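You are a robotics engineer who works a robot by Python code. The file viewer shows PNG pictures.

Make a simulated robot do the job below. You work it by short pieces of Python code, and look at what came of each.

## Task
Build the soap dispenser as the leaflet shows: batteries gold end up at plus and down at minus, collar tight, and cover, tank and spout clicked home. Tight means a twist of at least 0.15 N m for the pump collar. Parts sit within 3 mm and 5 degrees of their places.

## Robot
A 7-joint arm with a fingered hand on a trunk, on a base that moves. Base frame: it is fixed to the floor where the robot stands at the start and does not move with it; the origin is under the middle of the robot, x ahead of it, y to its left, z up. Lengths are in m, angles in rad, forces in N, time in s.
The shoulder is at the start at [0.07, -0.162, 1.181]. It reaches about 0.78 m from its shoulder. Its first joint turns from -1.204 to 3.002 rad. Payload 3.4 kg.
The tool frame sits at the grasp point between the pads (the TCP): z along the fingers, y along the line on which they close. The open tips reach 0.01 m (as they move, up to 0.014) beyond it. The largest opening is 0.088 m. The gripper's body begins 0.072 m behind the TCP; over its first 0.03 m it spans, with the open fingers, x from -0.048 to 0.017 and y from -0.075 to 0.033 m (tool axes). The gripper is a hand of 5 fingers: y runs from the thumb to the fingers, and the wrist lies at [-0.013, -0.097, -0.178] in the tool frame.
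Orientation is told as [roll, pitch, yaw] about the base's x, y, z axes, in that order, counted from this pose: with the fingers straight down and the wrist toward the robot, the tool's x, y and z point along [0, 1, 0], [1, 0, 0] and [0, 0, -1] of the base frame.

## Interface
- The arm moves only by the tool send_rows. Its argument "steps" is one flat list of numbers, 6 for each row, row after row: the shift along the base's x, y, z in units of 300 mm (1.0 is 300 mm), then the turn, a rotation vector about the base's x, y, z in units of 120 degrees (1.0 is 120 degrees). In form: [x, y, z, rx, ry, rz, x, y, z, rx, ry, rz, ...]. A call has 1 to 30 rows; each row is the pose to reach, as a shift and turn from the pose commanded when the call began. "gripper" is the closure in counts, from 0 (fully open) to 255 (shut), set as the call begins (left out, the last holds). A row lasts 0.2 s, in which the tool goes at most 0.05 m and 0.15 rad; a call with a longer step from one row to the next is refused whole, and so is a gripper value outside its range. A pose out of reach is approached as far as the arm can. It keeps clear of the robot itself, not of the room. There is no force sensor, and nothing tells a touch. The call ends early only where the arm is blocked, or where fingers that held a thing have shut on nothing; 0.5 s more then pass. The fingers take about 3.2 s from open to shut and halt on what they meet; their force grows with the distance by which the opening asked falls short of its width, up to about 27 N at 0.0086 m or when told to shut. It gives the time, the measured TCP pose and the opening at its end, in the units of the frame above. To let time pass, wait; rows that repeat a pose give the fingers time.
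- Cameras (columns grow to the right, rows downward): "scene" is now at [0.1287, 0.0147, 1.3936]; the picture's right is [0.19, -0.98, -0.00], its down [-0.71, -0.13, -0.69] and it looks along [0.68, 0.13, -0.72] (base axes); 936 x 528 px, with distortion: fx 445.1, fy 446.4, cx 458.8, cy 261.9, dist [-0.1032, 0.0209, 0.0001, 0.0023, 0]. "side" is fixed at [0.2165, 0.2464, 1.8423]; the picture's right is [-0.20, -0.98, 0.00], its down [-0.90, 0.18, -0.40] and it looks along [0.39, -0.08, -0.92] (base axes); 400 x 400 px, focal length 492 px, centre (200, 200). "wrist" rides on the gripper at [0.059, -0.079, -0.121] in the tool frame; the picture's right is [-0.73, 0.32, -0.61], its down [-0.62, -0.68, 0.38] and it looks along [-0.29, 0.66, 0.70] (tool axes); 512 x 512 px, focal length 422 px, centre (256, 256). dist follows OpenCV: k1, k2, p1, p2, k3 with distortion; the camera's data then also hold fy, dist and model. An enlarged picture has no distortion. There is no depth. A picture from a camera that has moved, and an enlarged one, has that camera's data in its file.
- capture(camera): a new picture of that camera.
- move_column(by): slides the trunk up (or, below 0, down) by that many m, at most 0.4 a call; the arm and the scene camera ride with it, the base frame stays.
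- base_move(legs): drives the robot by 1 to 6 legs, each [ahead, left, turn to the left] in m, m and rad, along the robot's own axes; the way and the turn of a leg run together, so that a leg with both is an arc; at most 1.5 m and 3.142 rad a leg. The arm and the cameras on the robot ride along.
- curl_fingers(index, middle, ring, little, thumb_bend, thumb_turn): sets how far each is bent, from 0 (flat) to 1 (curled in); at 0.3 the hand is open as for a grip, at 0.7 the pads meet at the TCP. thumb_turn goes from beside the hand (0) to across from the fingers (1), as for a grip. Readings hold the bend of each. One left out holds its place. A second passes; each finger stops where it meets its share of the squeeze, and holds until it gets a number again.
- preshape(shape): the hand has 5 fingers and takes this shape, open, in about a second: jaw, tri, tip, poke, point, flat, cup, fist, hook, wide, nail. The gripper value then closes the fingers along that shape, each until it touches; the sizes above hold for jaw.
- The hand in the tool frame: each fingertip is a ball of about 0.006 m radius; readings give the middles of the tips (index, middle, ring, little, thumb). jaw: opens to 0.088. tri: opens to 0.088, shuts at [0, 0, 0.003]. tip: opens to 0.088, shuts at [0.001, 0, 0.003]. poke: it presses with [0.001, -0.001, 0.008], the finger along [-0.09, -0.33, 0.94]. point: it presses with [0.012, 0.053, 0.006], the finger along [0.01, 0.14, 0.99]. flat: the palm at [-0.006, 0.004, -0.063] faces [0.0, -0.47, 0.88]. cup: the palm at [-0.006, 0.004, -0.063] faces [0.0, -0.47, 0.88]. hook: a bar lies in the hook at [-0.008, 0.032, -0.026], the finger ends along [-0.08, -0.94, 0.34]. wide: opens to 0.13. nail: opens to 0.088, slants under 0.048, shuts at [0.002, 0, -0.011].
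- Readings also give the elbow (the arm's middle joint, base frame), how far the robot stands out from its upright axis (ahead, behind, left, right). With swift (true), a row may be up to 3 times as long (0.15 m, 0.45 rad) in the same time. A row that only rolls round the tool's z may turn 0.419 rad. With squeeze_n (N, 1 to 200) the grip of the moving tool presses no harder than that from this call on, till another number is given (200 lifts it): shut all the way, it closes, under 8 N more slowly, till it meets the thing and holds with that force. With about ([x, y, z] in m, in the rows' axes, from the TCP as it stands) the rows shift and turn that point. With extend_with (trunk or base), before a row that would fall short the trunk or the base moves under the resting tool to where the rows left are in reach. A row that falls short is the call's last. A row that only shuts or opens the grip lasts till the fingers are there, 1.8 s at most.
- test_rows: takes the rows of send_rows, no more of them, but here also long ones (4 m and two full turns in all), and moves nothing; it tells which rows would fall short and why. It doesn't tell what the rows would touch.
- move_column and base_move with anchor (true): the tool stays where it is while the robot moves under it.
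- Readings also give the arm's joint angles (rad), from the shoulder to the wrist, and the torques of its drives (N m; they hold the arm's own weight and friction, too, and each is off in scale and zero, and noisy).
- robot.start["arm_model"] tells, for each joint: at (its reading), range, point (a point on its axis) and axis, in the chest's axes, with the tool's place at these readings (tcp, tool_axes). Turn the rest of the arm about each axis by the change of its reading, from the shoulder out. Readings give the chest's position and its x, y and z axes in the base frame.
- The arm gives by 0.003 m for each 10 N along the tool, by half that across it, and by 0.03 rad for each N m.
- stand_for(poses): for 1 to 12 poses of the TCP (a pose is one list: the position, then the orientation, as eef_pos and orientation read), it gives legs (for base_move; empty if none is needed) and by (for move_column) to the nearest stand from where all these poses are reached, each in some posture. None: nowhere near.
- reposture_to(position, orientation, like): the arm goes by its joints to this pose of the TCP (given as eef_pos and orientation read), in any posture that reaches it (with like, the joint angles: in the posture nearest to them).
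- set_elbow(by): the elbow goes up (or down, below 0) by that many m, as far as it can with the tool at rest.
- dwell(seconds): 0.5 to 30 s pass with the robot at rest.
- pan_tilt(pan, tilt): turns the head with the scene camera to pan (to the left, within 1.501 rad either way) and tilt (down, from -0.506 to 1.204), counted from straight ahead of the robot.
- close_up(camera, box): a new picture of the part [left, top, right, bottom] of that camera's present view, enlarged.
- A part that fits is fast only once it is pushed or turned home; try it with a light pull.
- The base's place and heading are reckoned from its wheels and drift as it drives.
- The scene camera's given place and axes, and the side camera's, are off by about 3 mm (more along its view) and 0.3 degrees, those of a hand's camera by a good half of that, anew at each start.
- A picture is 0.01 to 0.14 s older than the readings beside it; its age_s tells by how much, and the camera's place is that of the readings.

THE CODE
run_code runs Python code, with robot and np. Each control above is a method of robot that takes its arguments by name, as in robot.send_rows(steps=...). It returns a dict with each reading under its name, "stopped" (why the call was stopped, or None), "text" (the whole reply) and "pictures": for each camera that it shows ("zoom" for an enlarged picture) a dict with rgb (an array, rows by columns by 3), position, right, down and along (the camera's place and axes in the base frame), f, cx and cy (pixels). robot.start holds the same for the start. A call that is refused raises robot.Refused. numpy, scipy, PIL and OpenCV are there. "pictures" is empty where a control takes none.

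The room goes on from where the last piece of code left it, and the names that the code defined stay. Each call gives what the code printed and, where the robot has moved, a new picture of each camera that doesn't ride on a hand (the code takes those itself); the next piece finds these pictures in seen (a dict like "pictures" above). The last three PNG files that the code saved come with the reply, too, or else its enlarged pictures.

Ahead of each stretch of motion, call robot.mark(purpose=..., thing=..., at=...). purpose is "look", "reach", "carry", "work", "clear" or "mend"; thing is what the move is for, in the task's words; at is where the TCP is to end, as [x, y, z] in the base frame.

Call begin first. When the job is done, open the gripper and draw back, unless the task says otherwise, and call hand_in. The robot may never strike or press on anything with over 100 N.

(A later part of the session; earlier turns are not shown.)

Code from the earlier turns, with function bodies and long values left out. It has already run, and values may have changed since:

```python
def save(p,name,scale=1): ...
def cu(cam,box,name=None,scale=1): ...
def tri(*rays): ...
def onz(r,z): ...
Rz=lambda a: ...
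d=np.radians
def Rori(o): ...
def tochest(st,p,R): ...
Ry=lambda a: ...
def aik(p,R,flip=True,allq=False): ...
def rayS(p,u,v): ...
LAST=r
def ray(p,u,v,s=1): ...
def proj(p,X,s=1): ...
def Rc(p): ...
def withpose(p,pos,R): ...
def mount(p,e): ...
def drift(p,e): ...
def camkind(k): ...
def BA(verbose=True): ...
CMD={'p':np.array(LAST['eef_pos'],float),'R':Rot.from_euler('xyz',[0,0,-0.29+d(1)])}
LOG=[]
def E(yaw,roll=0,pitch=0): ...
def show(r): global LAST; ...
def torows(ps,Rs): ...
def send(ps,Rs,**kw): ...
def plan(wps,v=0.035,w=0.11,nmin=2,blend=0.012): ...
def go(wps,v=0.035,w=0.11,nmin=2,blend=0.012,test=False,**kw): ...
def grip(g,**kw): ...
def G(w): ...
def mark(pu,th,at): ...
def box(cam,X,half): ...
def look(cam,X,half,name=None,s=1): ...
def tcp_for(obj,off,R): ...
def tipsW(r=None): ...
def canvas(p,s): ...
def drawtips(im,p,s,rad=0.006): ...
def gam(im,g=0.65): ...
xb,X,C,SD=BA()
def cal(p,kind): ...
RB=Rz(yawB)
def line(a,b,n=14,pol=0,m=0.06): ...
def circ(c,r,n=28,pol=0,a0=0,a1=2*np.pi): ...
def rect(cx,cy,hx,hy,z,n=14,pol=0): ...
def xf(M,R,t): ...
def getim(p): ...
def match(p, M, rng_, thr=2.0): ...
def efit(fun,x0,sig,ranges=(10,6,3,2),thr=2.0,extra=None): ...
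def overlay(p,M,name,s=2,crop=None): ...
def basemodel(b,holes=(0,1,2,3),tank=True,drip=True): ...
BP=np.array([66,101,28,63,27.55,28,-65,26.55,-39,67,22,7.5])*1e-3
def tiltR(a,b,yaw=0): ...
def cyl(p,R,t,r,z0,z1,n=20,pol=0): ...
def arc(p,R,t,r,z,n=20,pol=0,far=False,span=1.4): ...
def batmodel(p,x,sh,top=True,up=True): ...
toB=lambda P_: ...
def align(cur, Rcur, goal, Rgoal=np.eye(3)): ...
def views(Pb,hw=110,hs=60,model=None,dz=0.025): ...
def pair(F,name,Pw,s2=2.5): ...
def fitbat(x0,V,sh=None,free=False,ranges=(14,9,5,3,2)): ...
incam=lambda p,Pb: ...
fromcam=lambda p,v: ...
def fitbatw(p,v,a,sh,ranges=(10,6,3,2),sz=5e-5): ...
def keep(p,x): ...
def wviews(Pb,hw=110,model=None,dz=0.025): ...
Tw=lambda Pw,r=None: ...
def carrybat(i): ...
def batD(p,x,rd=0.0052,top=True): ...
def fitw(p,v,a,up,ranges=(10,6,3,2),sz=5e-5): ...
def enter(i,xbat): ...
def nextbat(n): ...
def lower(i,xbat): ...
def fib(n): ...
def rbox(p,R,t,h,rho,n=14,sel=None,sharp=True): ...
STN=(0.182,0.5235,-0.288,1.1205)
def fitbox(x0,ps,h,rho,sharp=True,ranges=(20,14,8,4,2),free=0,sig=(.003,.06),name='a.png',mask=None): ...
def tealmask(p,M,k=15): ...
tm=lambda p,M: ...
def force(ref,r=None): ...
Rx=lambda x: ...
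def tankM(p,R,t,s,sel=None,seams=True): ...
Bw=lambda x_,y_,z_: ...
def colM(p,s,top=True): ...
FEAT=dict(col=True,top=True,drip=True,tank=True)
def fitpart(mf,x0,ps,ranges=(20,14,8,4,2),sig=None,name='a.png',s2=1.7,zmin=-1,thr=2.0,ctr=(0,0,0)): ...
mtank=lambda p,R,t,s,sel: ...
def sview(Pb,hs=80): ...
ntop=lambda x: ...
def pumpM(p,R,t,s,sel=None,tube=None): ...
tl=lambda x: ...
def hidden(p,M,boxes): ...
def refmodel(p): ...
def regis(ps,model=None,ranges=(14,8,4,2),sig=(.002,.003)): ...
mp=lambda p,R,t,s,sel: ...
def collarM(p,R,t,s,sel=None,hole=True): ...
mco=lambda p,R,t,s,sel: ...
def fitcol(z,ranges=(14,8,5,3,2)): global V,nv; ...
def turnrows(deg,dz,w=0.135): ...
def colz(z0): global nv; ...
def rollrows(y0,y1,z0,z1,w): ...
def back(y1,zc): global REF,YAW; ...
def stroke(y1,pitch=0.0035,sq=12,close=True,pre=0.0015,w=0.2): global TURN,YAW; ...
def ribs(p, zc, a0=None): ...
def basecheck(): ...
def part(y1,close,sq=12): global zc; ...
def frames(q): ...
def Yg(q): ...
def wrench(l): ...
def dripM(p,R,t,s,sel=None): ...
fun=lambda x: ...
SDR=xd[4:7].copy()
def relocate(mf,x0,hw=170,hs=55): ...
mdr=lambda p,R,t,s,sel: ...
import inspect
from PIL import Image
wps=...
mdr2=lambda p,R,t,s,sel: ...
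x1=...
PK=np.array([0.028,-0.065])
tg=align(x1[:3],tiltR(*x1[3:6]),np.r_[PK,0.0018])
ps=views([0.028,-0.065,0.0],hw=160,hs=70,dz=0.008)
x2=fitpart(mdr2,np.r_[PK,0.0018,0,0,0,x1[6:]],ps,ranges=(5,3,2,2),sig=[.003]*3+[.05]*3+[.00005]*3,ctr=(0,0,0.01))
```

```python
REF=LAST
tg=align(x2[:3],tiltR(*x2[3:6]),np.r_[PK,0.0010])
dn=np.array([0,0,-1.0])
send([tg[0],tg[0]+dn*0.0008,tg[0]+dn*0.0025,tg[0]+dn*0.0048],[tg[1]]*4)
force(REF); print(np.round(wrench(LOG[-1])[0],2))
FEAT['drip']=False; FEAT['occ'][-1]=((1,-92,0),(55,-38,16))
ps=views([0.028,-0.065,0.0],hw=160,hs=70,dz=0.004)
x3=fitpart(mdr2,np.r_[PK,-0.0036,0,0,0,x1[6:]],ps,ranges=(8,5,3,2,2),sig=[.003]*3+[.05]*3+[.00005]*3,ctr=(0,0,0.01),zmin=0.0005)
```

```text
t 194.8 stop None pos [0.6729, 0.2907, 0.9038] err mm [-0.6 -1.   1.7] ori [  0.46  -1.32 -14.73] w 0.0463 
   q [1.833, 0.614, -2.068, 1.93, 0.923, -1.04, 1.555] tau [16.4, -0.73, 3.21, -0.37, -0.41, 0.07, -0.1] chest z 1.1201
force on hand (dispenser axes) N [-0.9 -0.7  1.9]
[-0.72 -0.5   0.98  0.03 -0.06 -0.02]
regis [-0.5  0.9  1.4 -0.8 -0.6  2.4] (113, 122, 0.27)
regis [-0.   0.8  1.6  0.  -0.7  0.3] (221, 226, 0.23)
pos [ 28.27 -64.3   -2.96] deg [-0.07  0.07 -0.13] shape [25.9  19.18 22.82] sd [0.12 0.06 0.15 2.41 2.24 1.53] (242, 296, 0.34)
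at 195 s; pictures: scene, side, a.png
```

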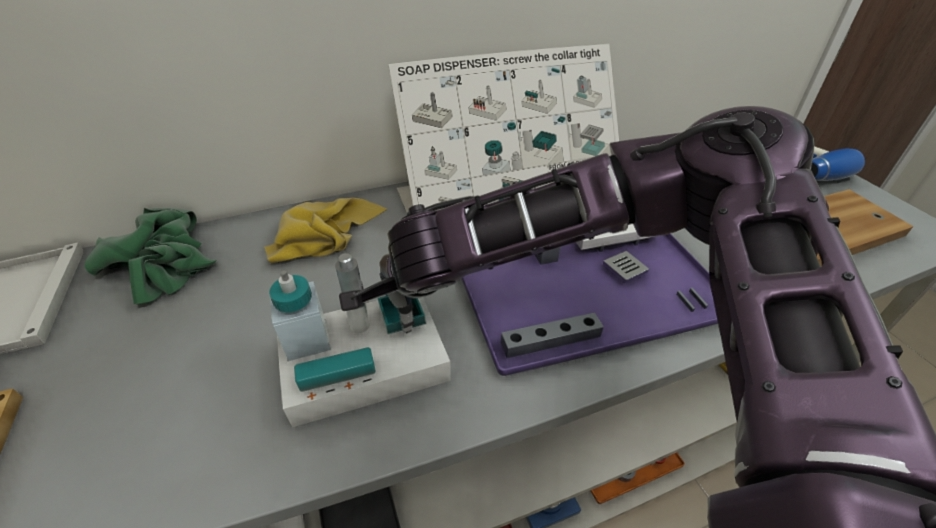

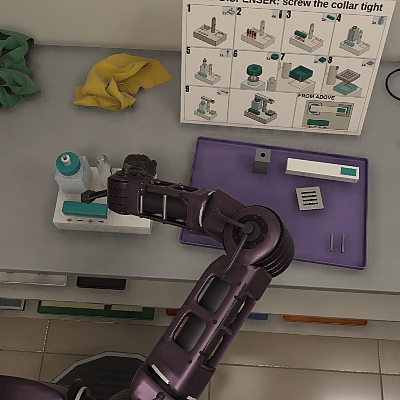

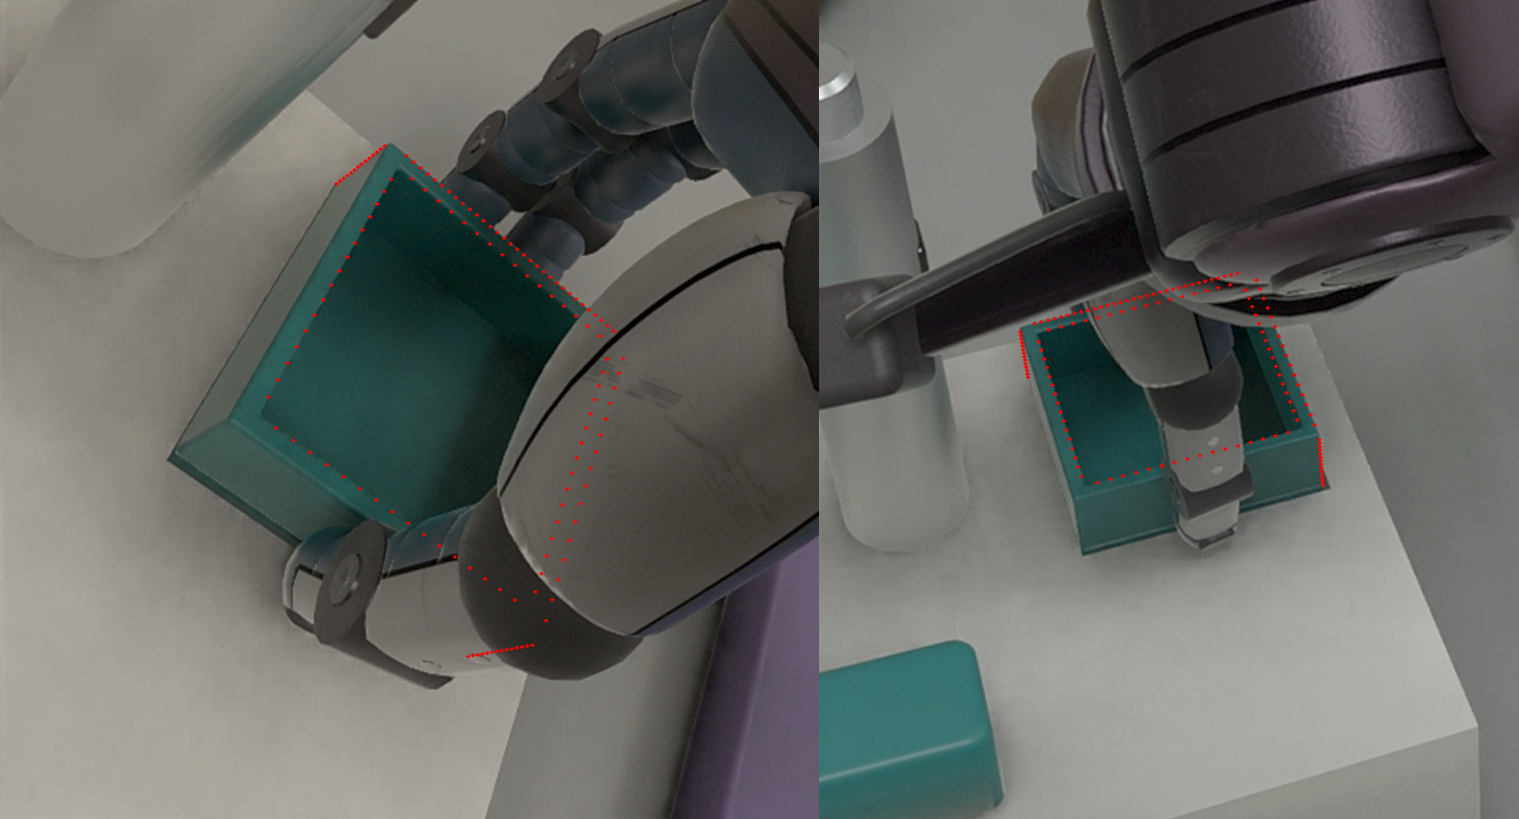

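```python
REF=LAST
p=CMD['p']+RB@np.array([-0.0002,-0.0005,-0.003])
go([p],v=0.008)
force(REF); print(np.round(wrench(LOG[-1])[0],2))
ps=views([0.028,-0.065,0.0],hw=160,hs=70,dz=0.004)
x4=fitpart(mdr2,np.r_[PK,-0.006,0,0,0,x1[6:]],ps,ranges=(6,4,3,2,2),sig=[.003]*3+[.05]*3+[.00005]*3,ctr=(0,0,0.01),zmin=0.0005)
```

```text
t 195.3 stop None pos [0.6724, 0.2909, 0.9036] err mm [-0.8 -0.4  4.5] ori [  0.46  -1.32 -14.73] w 0.0462 
   q [1.831, 0.616, -2.068, 1.93, 0.923, -1.04, 1.555] tau [13.78, -0.28, 2.0, 0.36, 0.31, 0.07, -0.22] chest z 1.1202
force on hand (dispenser axes) N [2.4 0.2 3.3]
[ 1.87  0.59  3.59 -0.09 -0.16 -0.16]
regis [-0.5  0.8  1.5 -1.2 -0.4  2.6] (114, 125, 0.24)
regis [ 0.1  0.9  1.7  0.3 -0.7  0.4] (223, 230, 0.23)
pos [ 27.25 -64.29  -5.62] deg [ 0.94 -0.01  0.88] shape [25.97 19.18 22.78] sd [0.13 0.07 0.17 2.75 2.39 1.68] (185, 249, 0.35)
at 195 s; pictures: scene, side, a.png
```

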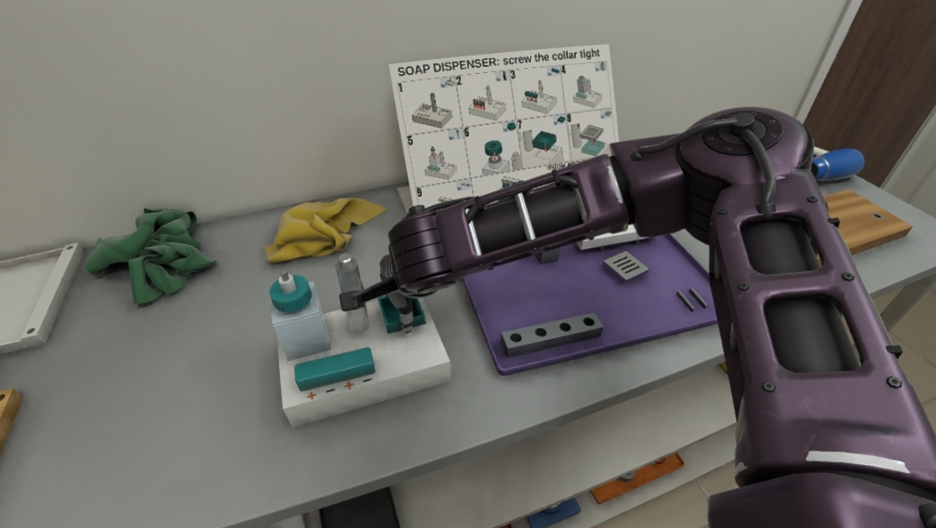

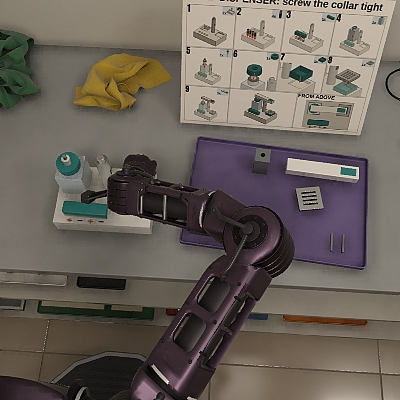

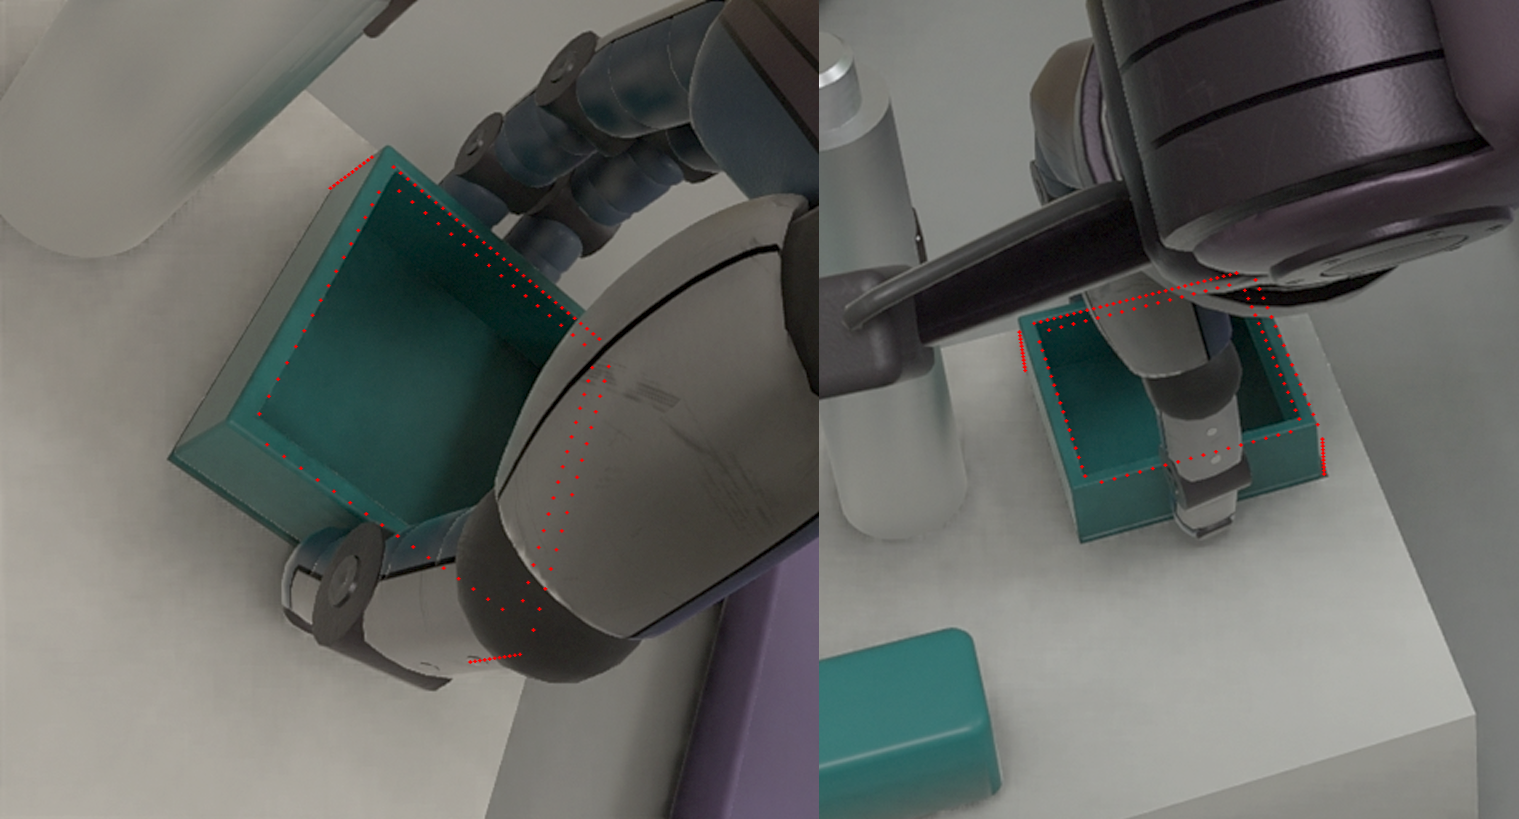

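```python
p=CMD['p']+np.array([0,0,0.0042])
mark('clear','drip tray',p)
send([p,p,p],[CMD['R']]*3,gripper=G(0.062))
print(np.round(wrench(LOG[-1])[0],2))
FEAT['occ'][-1]=((1,-92,0),(55,-38,12))
ps=views([0.028,-0.065,0.0],hw=160,hs=70,dz=0.004)
x5=fitpart(mdr2,np.r_[PK,-0.0084,0,0,0,x1[6:]],ps,ranges=(6,4,3,2,2),sig=[.003]*3+[.05]*3+[.00005]*3,ctr=(0,0,0.01),zmin=0.0005)
```

```text
t 196.4 stop None pos [0.6711, 0.2916, 0.9032] err mm [-2.1  0.3 -0.1] ori [  0.46  -1.32 -14.73] w 0.0635 
   q [1.834, 0.62, -2.066, 1.939, 0.923, -1.045, 1.557] tau [16.85, -0.12, 3.48, -0.3, -0.47, 0.04, -0.09] chest z 1.1201
[ 0.11  0.4  -0.56 -0.06 -0.03 -0.06]
regis [-0.6  0.7  1.   0.2 -0.3  0.4] (124, 138, 0.28)
regis [-0.   0.8  1.6  0.1 -0.7  0.3] (219, 225, 0.23)
pos [ 27.57 -64.61  -7.45] deg [-0.12 -0.08 -0.08] shape [25.86 19.18 22.84] sd [0.14 0.07 0.17 2.66 2.33 1.64] (241, 277, 0.34)
at 196 s; pictures: scene, side, a.png
```

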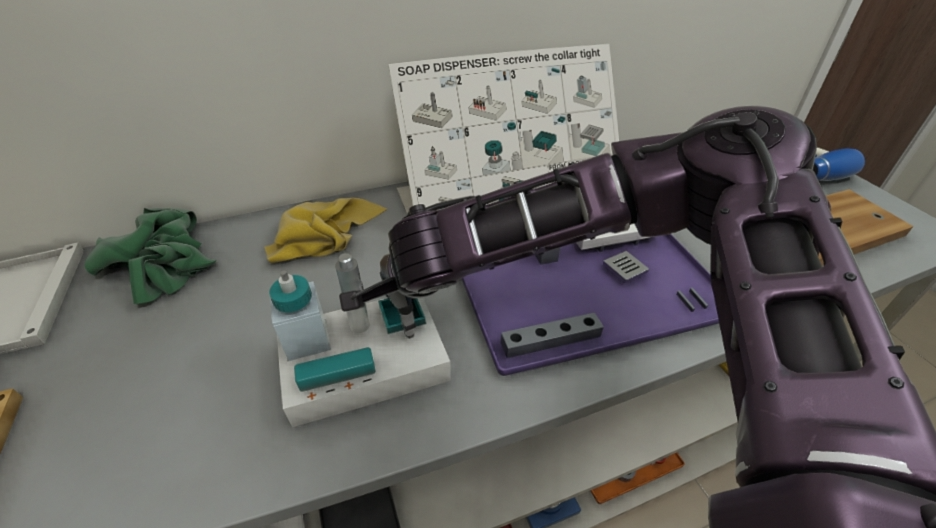

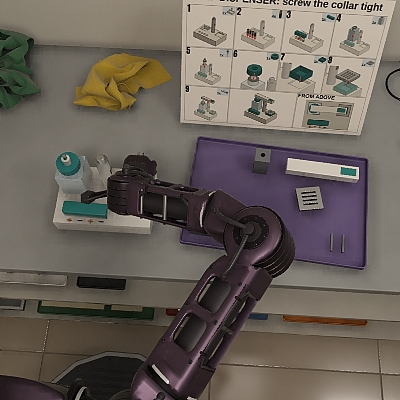

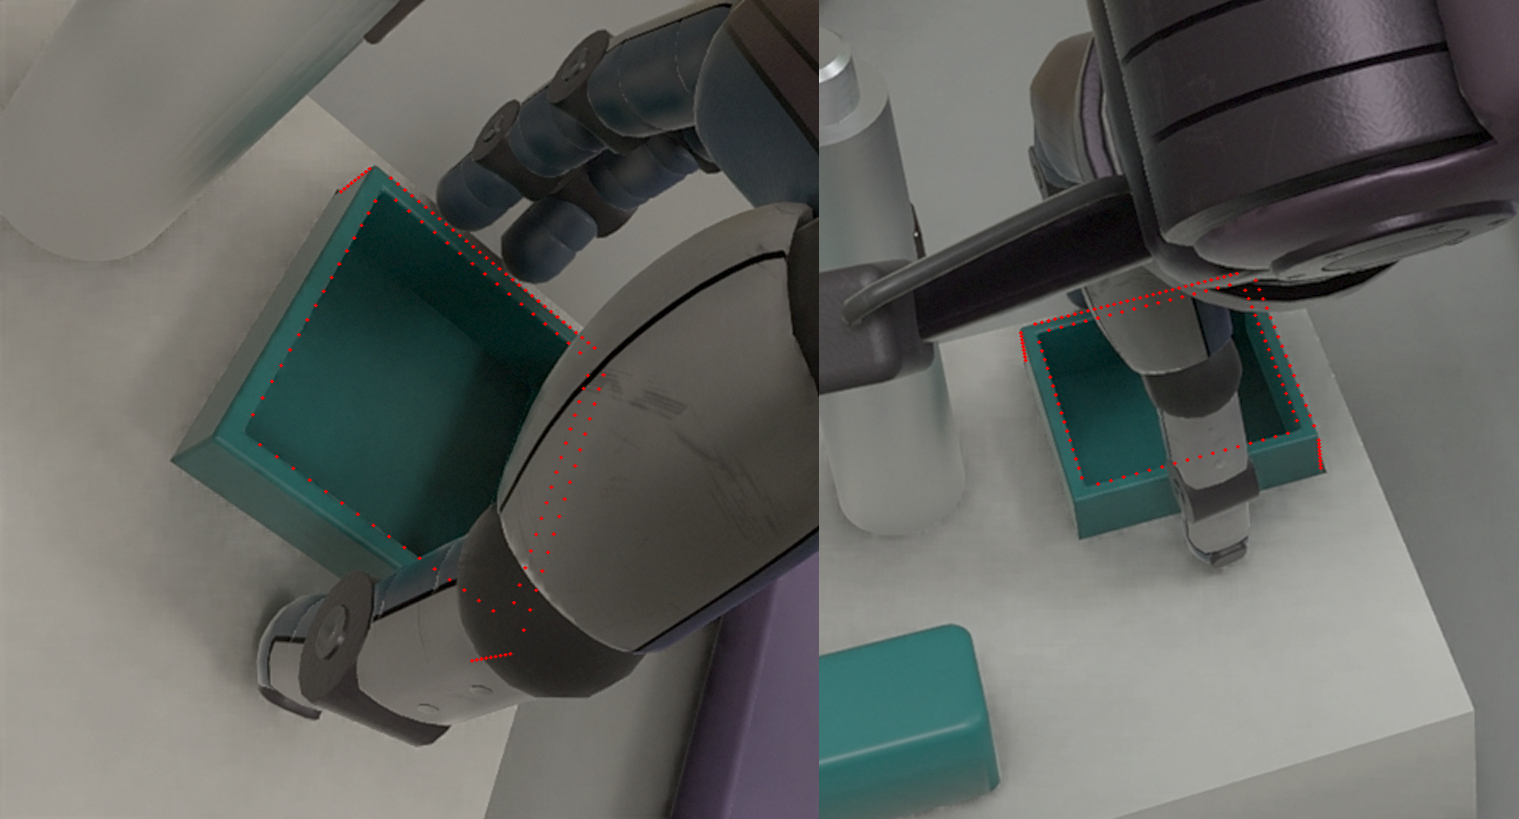

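```python
XDR=x5.copy()
gc=np.array([0.579,-0.070,0.858])
n_g=cal(look('scene',gc,44,'a.png',1.5),'n'); t_g=cal(look('side',gc,33,'b.png',2.5),'t')
lf=cu('side',[295,55,375,135],'c.png',3)
print({k:np.round(X[k],4) for k in X if k[0] in 'gs'}); print(C.keys())
```

```text
{'gBL': array([ 0.6083, -0.048 ,  0.8618]), 'gBR': array([ 0.6029, -0.0996,  0.8618]), 'gFL': array([ 0.557 , -0.0425,  0.8618]), 'gFR': array([ 0.5514, -0.0938,  0.8622]), 'sBL': array([ 0.6291, -0.1516,  0.885 ]), 'sBR': array([ 0.6173, -0.1834,  0.8856]), 'sFL': array([ 0.612 , -0.1454,  0.8854]), 'sFR': array([ 0.5998, -0.1769,  0.8862]), 'sh': array([0.6888, 0.3462, 0.9955])}
dict_keys(['s_bat', 't_bat', 's_base', 't_base', 's_base2', 'n_base', 's_tank', 't_tank', 't_tray', 's_right', 't_right', 'n_tray', 'w1', 'w0', 'w2', 'n2', 'w5', 'n5', 'w5z', 's_pump'])
at 196 s; pictures: a.png, b.png, c.png
```

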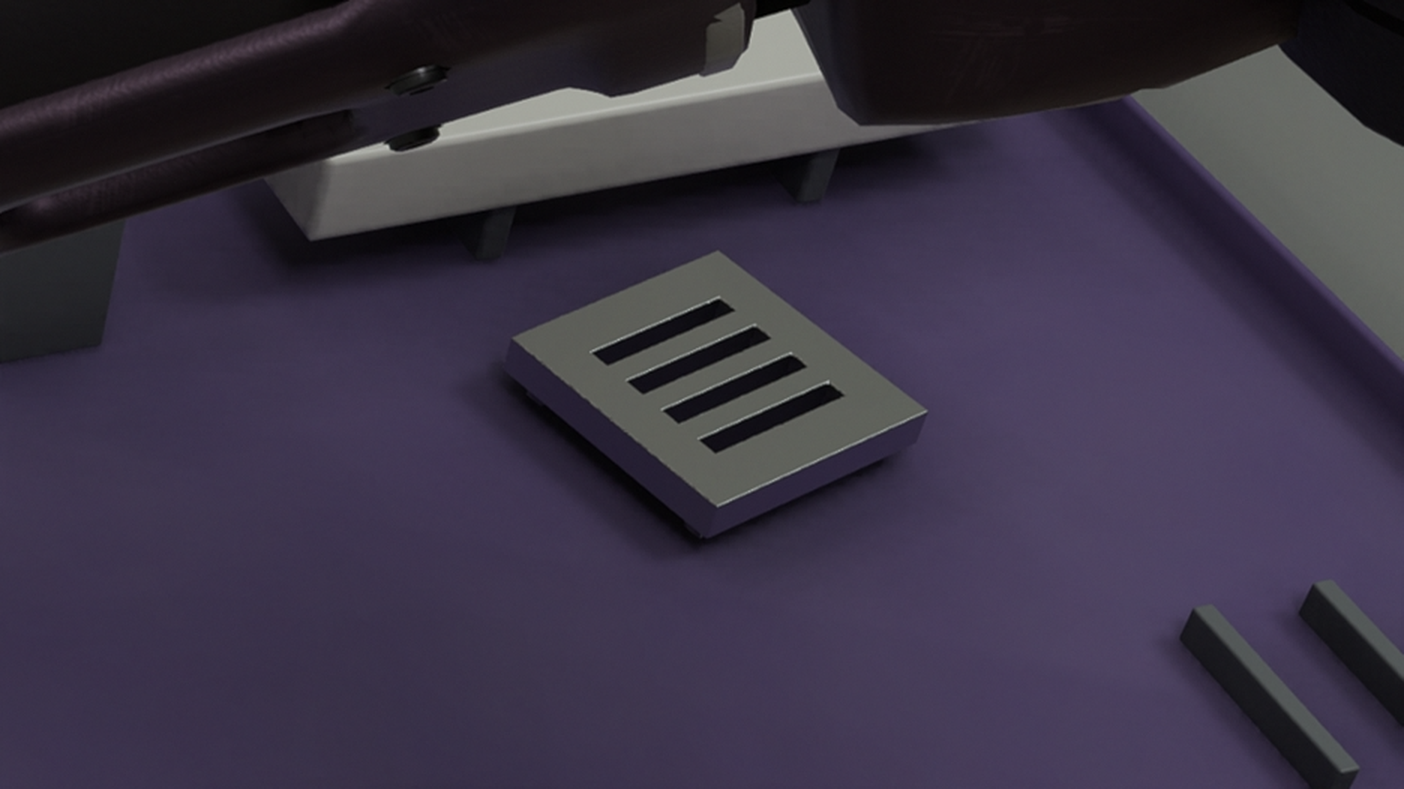

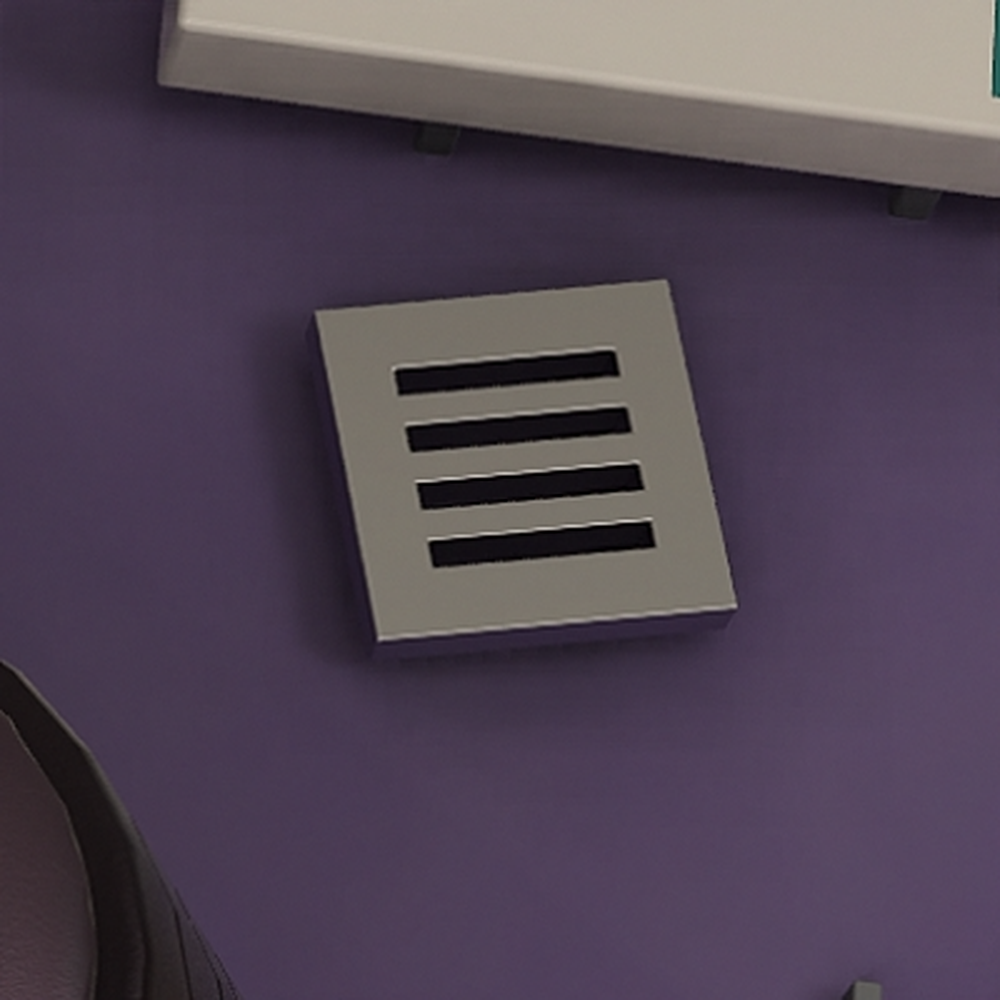

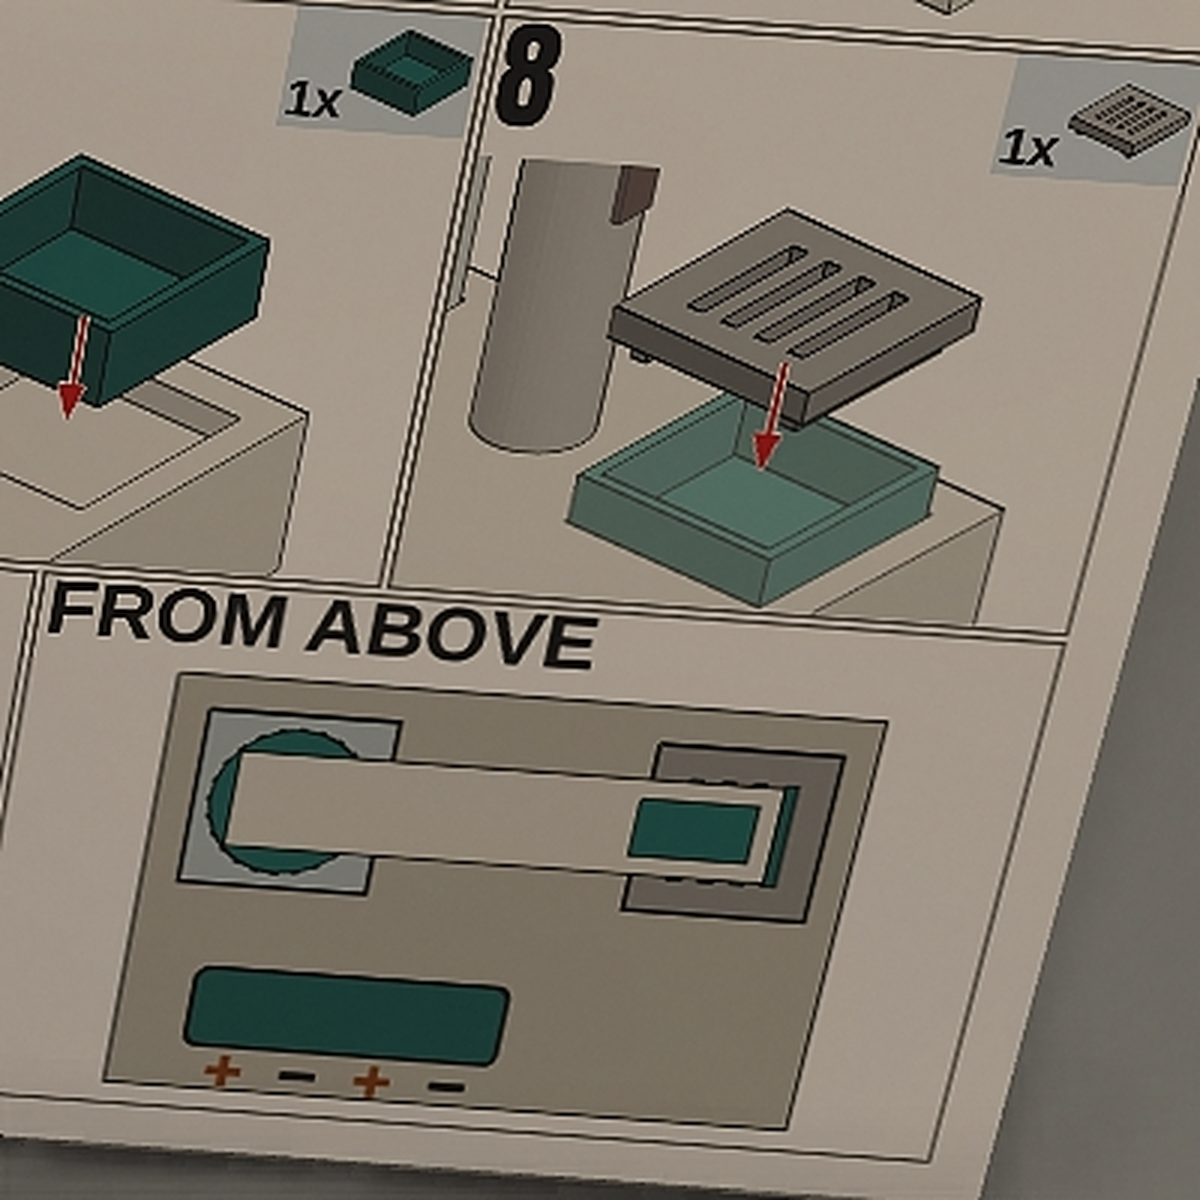

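```python
import cv2
def profile(p,r,x0,yr,zr=(-0.025,0.022),s=14000):
    Rt=Rori(r['orientation']); t=np.array(r['eef_pos'])
    ys=np.arange(yr[0],yr[1],1/s); zs=np.arange(zr[0],zr[1],1/s); Y,Z=np.meshgrid(ys,zs)
    P=np.c_[np.full(Y.size,x0),Y.ravel(),Z.ravel()]@Rt.T+t; uv=proj(p,P).reshape(*Y.shape,2).astype(np.float32)
    im=cv2.remap(np.asarray(p['rgb']).astype(np.uint8),uv[...,0]-.5,uv[...,1]-.5,cv2.INTER_CUBIC); im=np.ascontiguousarray((255*(im/255.)**0.55).astype(np.uint8))
    for z in np.arange(-20,21,5): v=int((z/1e3-zr[0])*s); cv2.line(im,(0,v),(im.shape[1],v),(255,255,0),1); cv2.putText(im,str(z),(2,v-2),0,0.5,(255,255,0))
    for y in np.arange(-60,61,5):
        u=int((y/1e3-yr[0])*s); cv2.line(im,(u,0),(u,im.shape[0]),(255,255,0),1); cv2.putText(im,str(y),(u+2,12),0,0.45,(255,255,0))
    return im
wz=cal(cu('wrist',[110,150,450,490]),'w')
A=np.hstack([profile(wz,LAST,0.0,(-0.06,-0.02)),profile(wz,LAST,0.008,(0.02,0.055)),profile(wz,LAST,-0.0075,(0.02,0.055))]); Image.fromarray(A).save('a.png'); print(LAST['fingertips'])
def grM(p,R,t,s,sel=None):
    # origin: centre of top face; slots along local y
    h,T,sl,sw,pi=s
    M,S=rbox(p,R,t-R@np.array([0,0,T]),np.array([h,h,T/2]),0.0002,16,sel=sel)
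    return np.vstack([M]+[xf(rect(k*pi,0,sw,sl,0,8),R,t) for k in(-1.5,-.5,.5,1.5)]),S
SG=np.array([0.026,0.0065,0.016,0.0025,0.009])
g0=np.r_[np.mean([X[k] for k in('gFL','gFR','gBL','gBR')],0),d(-6.1)]
# corner based start for the scene picture
cs=np.array([[513,339],[718,251],[927,411],[719,506]])/1.5
Pn=np.array([onz(n_g,c,0.8619) if len(inspect.signature(onz).parameters)==3 else onz(n_g,c[0],c[1],0.8619) for c in cs]); print(Pn,Pn.mean(0),g0)
```

```text
[[0.0071, 0.0374, 0.0035], [-0.0069, 0.0374, 0.0039], [-0.0206, -0.0057, -0.0516], [-0.0314, -0.0059, -0.0547], [0.001, -0.0375, 0.003]]
Traceback (most recent call last):
  File "code93", line 23, in <module>
    Pn=np.array([onz(n_g,c,0.8619) if len(inspect.signature(onz).parameters)==3 else onz(n_g,c[0],c[1],0.8619) for c in cs]); print(Pn,Pn.mean(0),g0)
                                                                                     ~~~^^^^^^^^^^^^^^^^^^^^^^
TypeError: onz() takes 2 positional arguments but 4 were given
at 196 s; pictures: a.png
```

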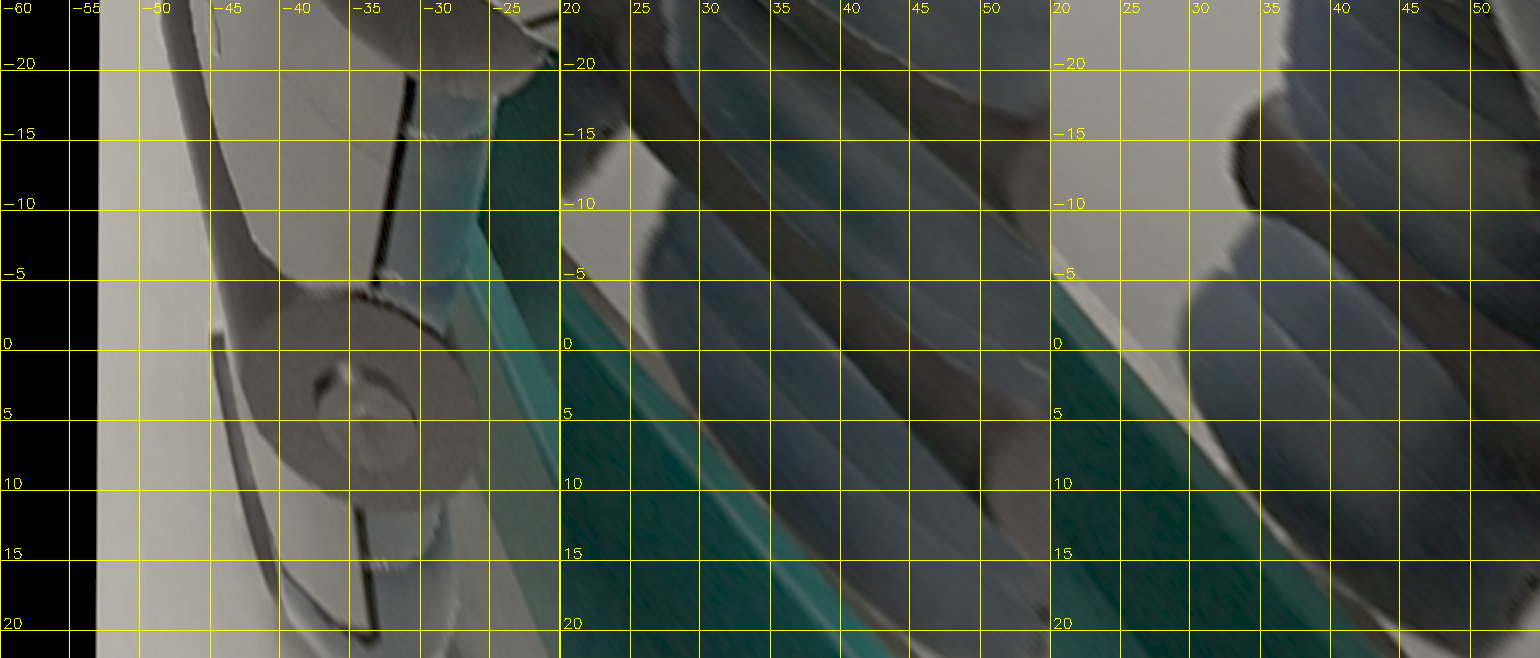

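```python
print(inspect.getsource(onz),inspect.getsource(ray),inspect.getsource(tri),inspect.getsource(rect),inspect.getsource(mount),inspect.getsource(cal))
def ballsil(p,c,r,n=40):
    v=c-p['position']; D=np.linalg.norm(v); v=v/D; a=np.cross(v,[0,0,1.]); a/=np.linalg.norm(a); b=np.cross(v,a); th=np.linspace(0,2*np.pi,n,endpoint=False)
    return c+r*(np.cos(th)[:,None]*a+np.sin(th)[:,None]*b)
def draw(p,Ps,s=2):
    im=np.asarray(p['rgb']).astype(float); im=(255*(im/255)**0.6).astype(np.uint8); im=cv2.resize(im,None,fx=s,fy=s,interpolation=cv2.INTER_CUBIC)
    for P,col in zip(Ps,[(255,0,0),(255,255,0),(0,255,0),(0,255,255)]):
        for u in proj(p,P): cv2.circle(im,(int(u[0]*s),int(u[1]*s)),1,col,-1)
    return im
Rt=Rori(LAST['orientation']); t=np.array(LAST['eef_pos'])
tips=np.array([[.0075,.038,.0035],[-.0072,.038,.0036],[.0005,-.0385,.0025]])
A=draw(wz,[np.vstack([ballsil(wz,t+Rt@c,0.006) for c in tips]),np.vstack([ballsil(wz,t+Rt@(c+[0,0,0.005]),0.006) for c in tips])]); Image.fromarray(A).save('a.png')
nz=cal(look('scene',t+Rt@tips[2],44),'n')
A=draw(nz,[np.vstack([ballsil(nz,t+Rt@c,0.006) for c in tips]),np.vstack([ballsil(nz,t+Rt@(c+[0,0,0.005]),0.006) for c in tips])],1.6); Image.fromarray(A).save('b.png')
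```

```text
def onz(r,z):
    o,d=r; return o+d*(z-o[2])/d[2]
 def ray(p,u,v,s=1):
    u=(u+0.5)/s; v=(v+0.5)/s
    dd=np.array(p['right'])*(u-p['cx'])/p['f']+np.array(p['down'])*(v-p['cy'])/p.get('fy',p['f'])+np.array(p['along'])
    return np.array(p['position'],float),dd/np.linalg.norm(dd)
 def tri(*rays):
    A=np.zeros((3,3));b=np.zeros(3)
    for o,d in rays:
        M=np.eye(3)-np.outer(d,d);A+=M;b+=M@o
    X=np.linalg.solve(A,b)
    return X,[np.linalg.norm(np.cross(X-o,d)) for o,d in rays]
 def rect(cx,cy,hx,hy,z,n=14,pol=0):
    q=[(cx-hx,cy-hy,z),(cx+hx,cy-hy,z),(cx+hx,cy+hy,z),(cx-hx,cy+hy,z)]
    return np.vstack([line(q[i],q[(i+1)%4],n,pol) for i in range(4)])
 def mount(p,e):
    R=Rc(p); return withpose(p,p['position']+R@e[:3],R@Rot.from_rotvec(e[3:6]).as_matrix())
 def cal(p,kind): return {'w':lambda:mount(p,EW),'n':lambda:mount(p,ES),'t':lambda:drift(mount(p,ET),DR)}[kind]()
at 196 s; pictures: a.png, b.png
```

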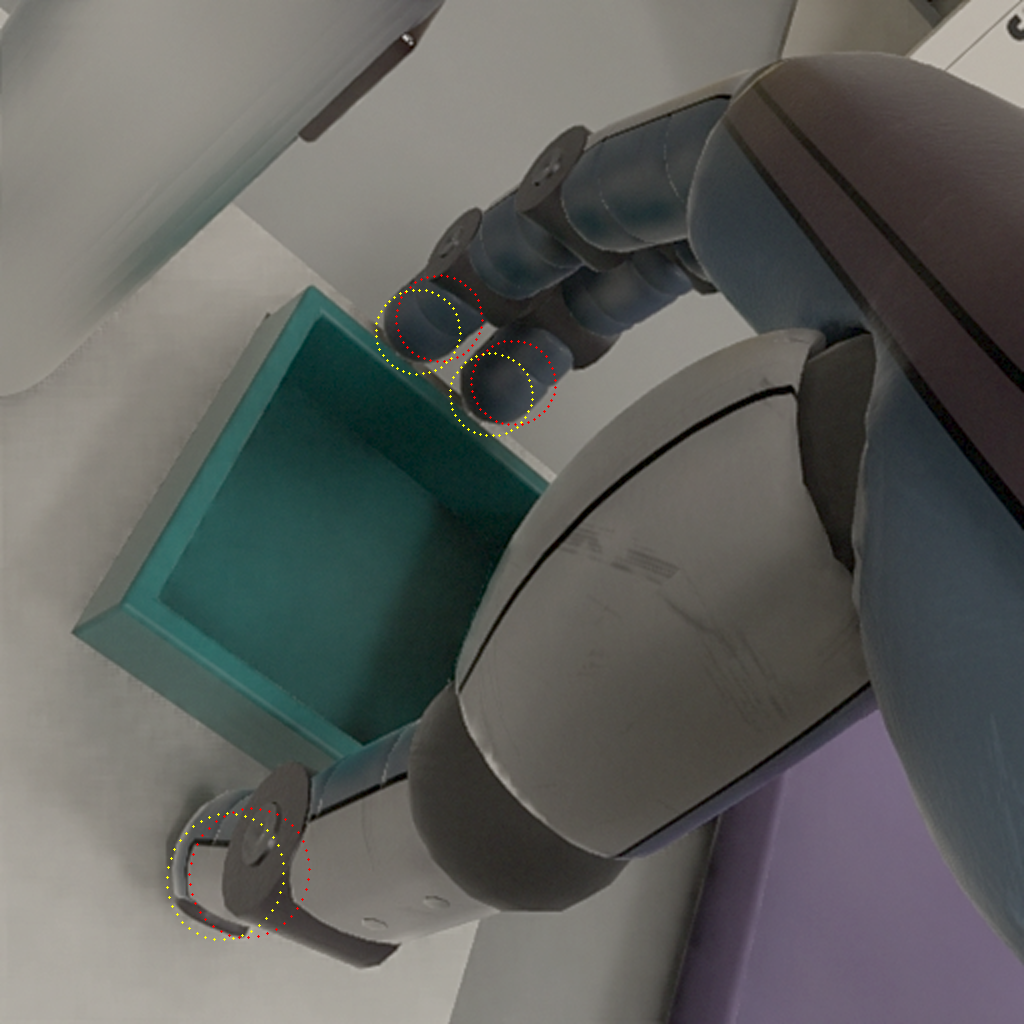

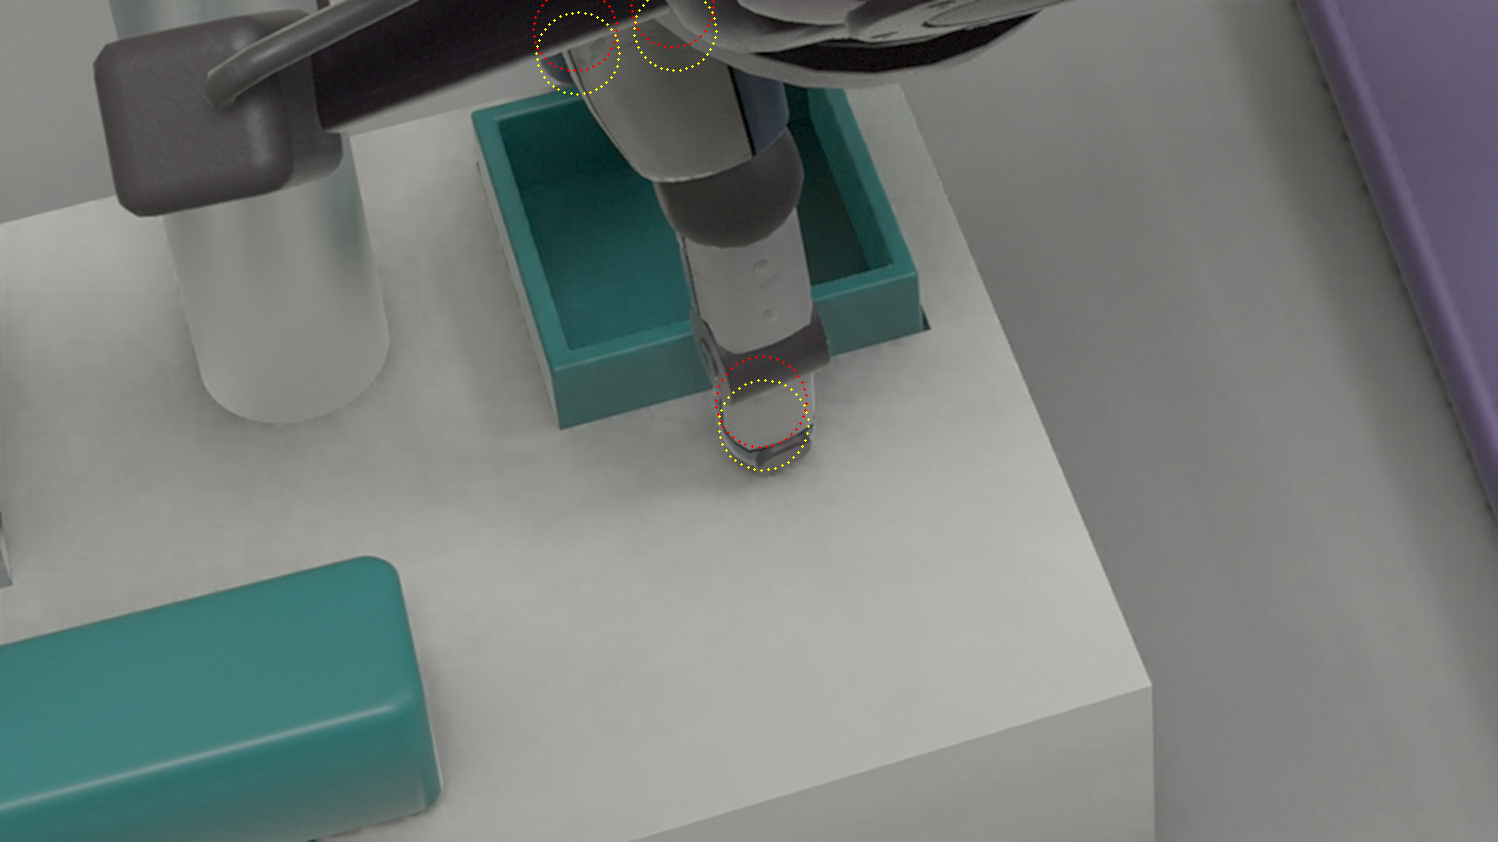

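```python
Pn=np.array([onz(ray(n_g,c[0]*1.5,c[1]*1.5,1.5),0.8619) for c in cs]); print(Pn.mean(0),g0)
gn=np.r_[Pn.mean(0),g0[3]]
Pt=np.array([onz(ray(t_g,*c,2.5),0.8619) for c in [(315,311),(667,280),(737,606),(378,640)]]); gt=np.r_[Pt.mean(0),g0[3]]; print(gt)
pp=(n_g,t_g); sel=[grM(p,Rz(g0[3]),g0[:3],SG)[1] for p in pp]
fun=lambda x:[(p,grM(p,Rz(x[4*i+3]),x[4*i:4*i+3],x[8:],sel[i])[0]) for i,p in enumerate(pp)]
xx,sd,st_=efit(fun,np.r_[gn,gt,SG],[.002,.002,.0005,.03]*2+[.001]*5,ranges=(5,4,3,2,2)); print(np.round(xx*1e3,2),np.degrees(xx[[3,7]]),st_)
overlay(*fun(xx)[0],'a.png',1.6)
SG=xx[8:].copy(); gn=xx[:4].copy()
for yaw in(-6,-51,-96,-186):
    for z in(0.866,0.93):
        o=aik(*tochest(STN,np.r_[gn[:2],z],Rori([0,0,d(yaw)]))); print(yaw,z,o[0],np.round(o[1],2))
```

```text
[ 0.5801 -0.0716  0.8619] [ 0.5799 -0.071   0.8619 -0.1065]
[ 0.5799 -0.0711  0.8619 -0.1065]
[ 580.11  -71.3   862.2  -105.24  579.98  -71.06  861.75 -106.22   26.      7.75   16.07    1.99    9.02] [-6.0301 -6.0861] (475, 485, 0.23)
-6 0.866 0.6904767855826508 [ 1.46  1.2  -1.71  1.13  1.87 -0.72 -0.39]
-6 0.93 0.5756536765211572 [ 1.74  1.22 -1.87  1.18  1.88 -0.84 -0.33]
-51 0.866 0.5122896440022737 [ 1.59  1.18 -1.88  1.4   1.04 -0.9   1.09]
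-51 0.93 0.41173013260857183 [ 1.85  1.19 -2.01  1.44  1.15 -1.    1.02]
-96 0.866 0.19042643079722543 [ 1.83  0.86 -2.38  1.22  1.27 -1.19  1.89]
-96 0.93 0.12761316001243816 [ 2.01  0.86 -2.44  1.26  1.35 -1.27  1.81]
Traceback (most recent call last):
  File "code95", line 12, in <module>
    o=aik(*tochest(STN,np.r_[gn[:2],z],Rori([0,0,d(yaw)]))); print(yaw,z,o[0],np.round(o[1],2))
                                                                         ~^^^
TypeError: 'NoneType' object is not subscriptable
at 196 s; pictures: a.png
```

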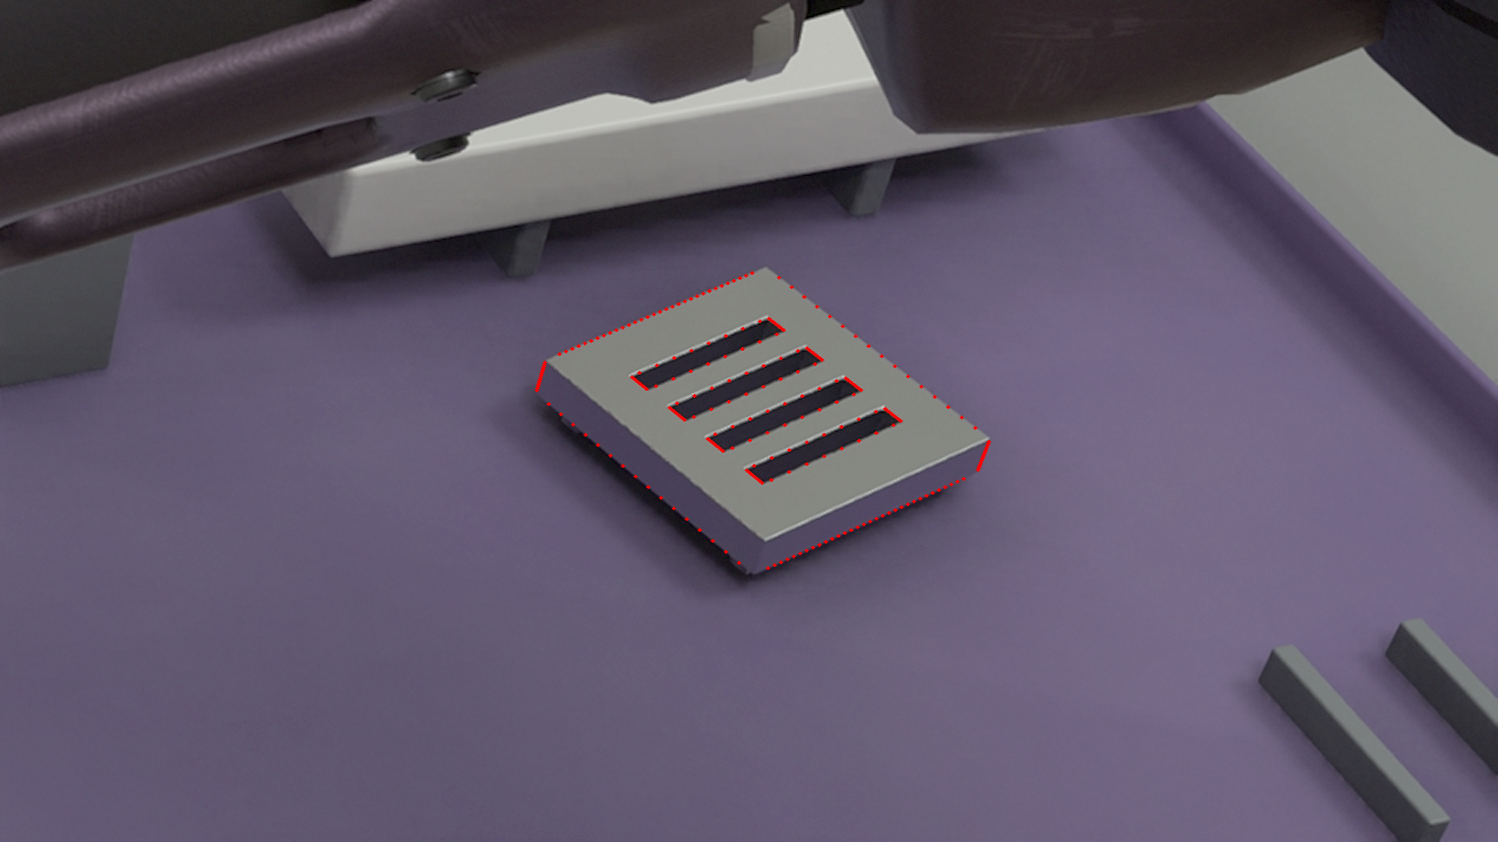

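```python
RG=E(-96.05,0,0)
p0=CMD['p'].copy(); hv=np.r_[gn[:2],0.888]
wps=[p0+[0,0,0.028],(np.r_[p0[:2]+0.1*(hv[:2]-p0[:2]),0.944],E(-19,0,-0.5)),(np.r_[p0[:2]+0.93*(hv[:2]-p0[:2]),0.915],E(-94,0,0)),(hv,RG)]
go(wps+[(np.r_[gn[:2],0.865],RG)],v=0.04,w=0.125,test=True)
```

```text
16 every row is in reach
fingertips at the last pose, as now bent (base frame): [[0.583, -0.109, 0.861], [0.568, -0.108, 0.861], [0.559, -0.063, 0.915], [0.549, -0.062, 0.92], [0.583, -0.033, 0.862]]
at 196 s; pictures: scene, side
```

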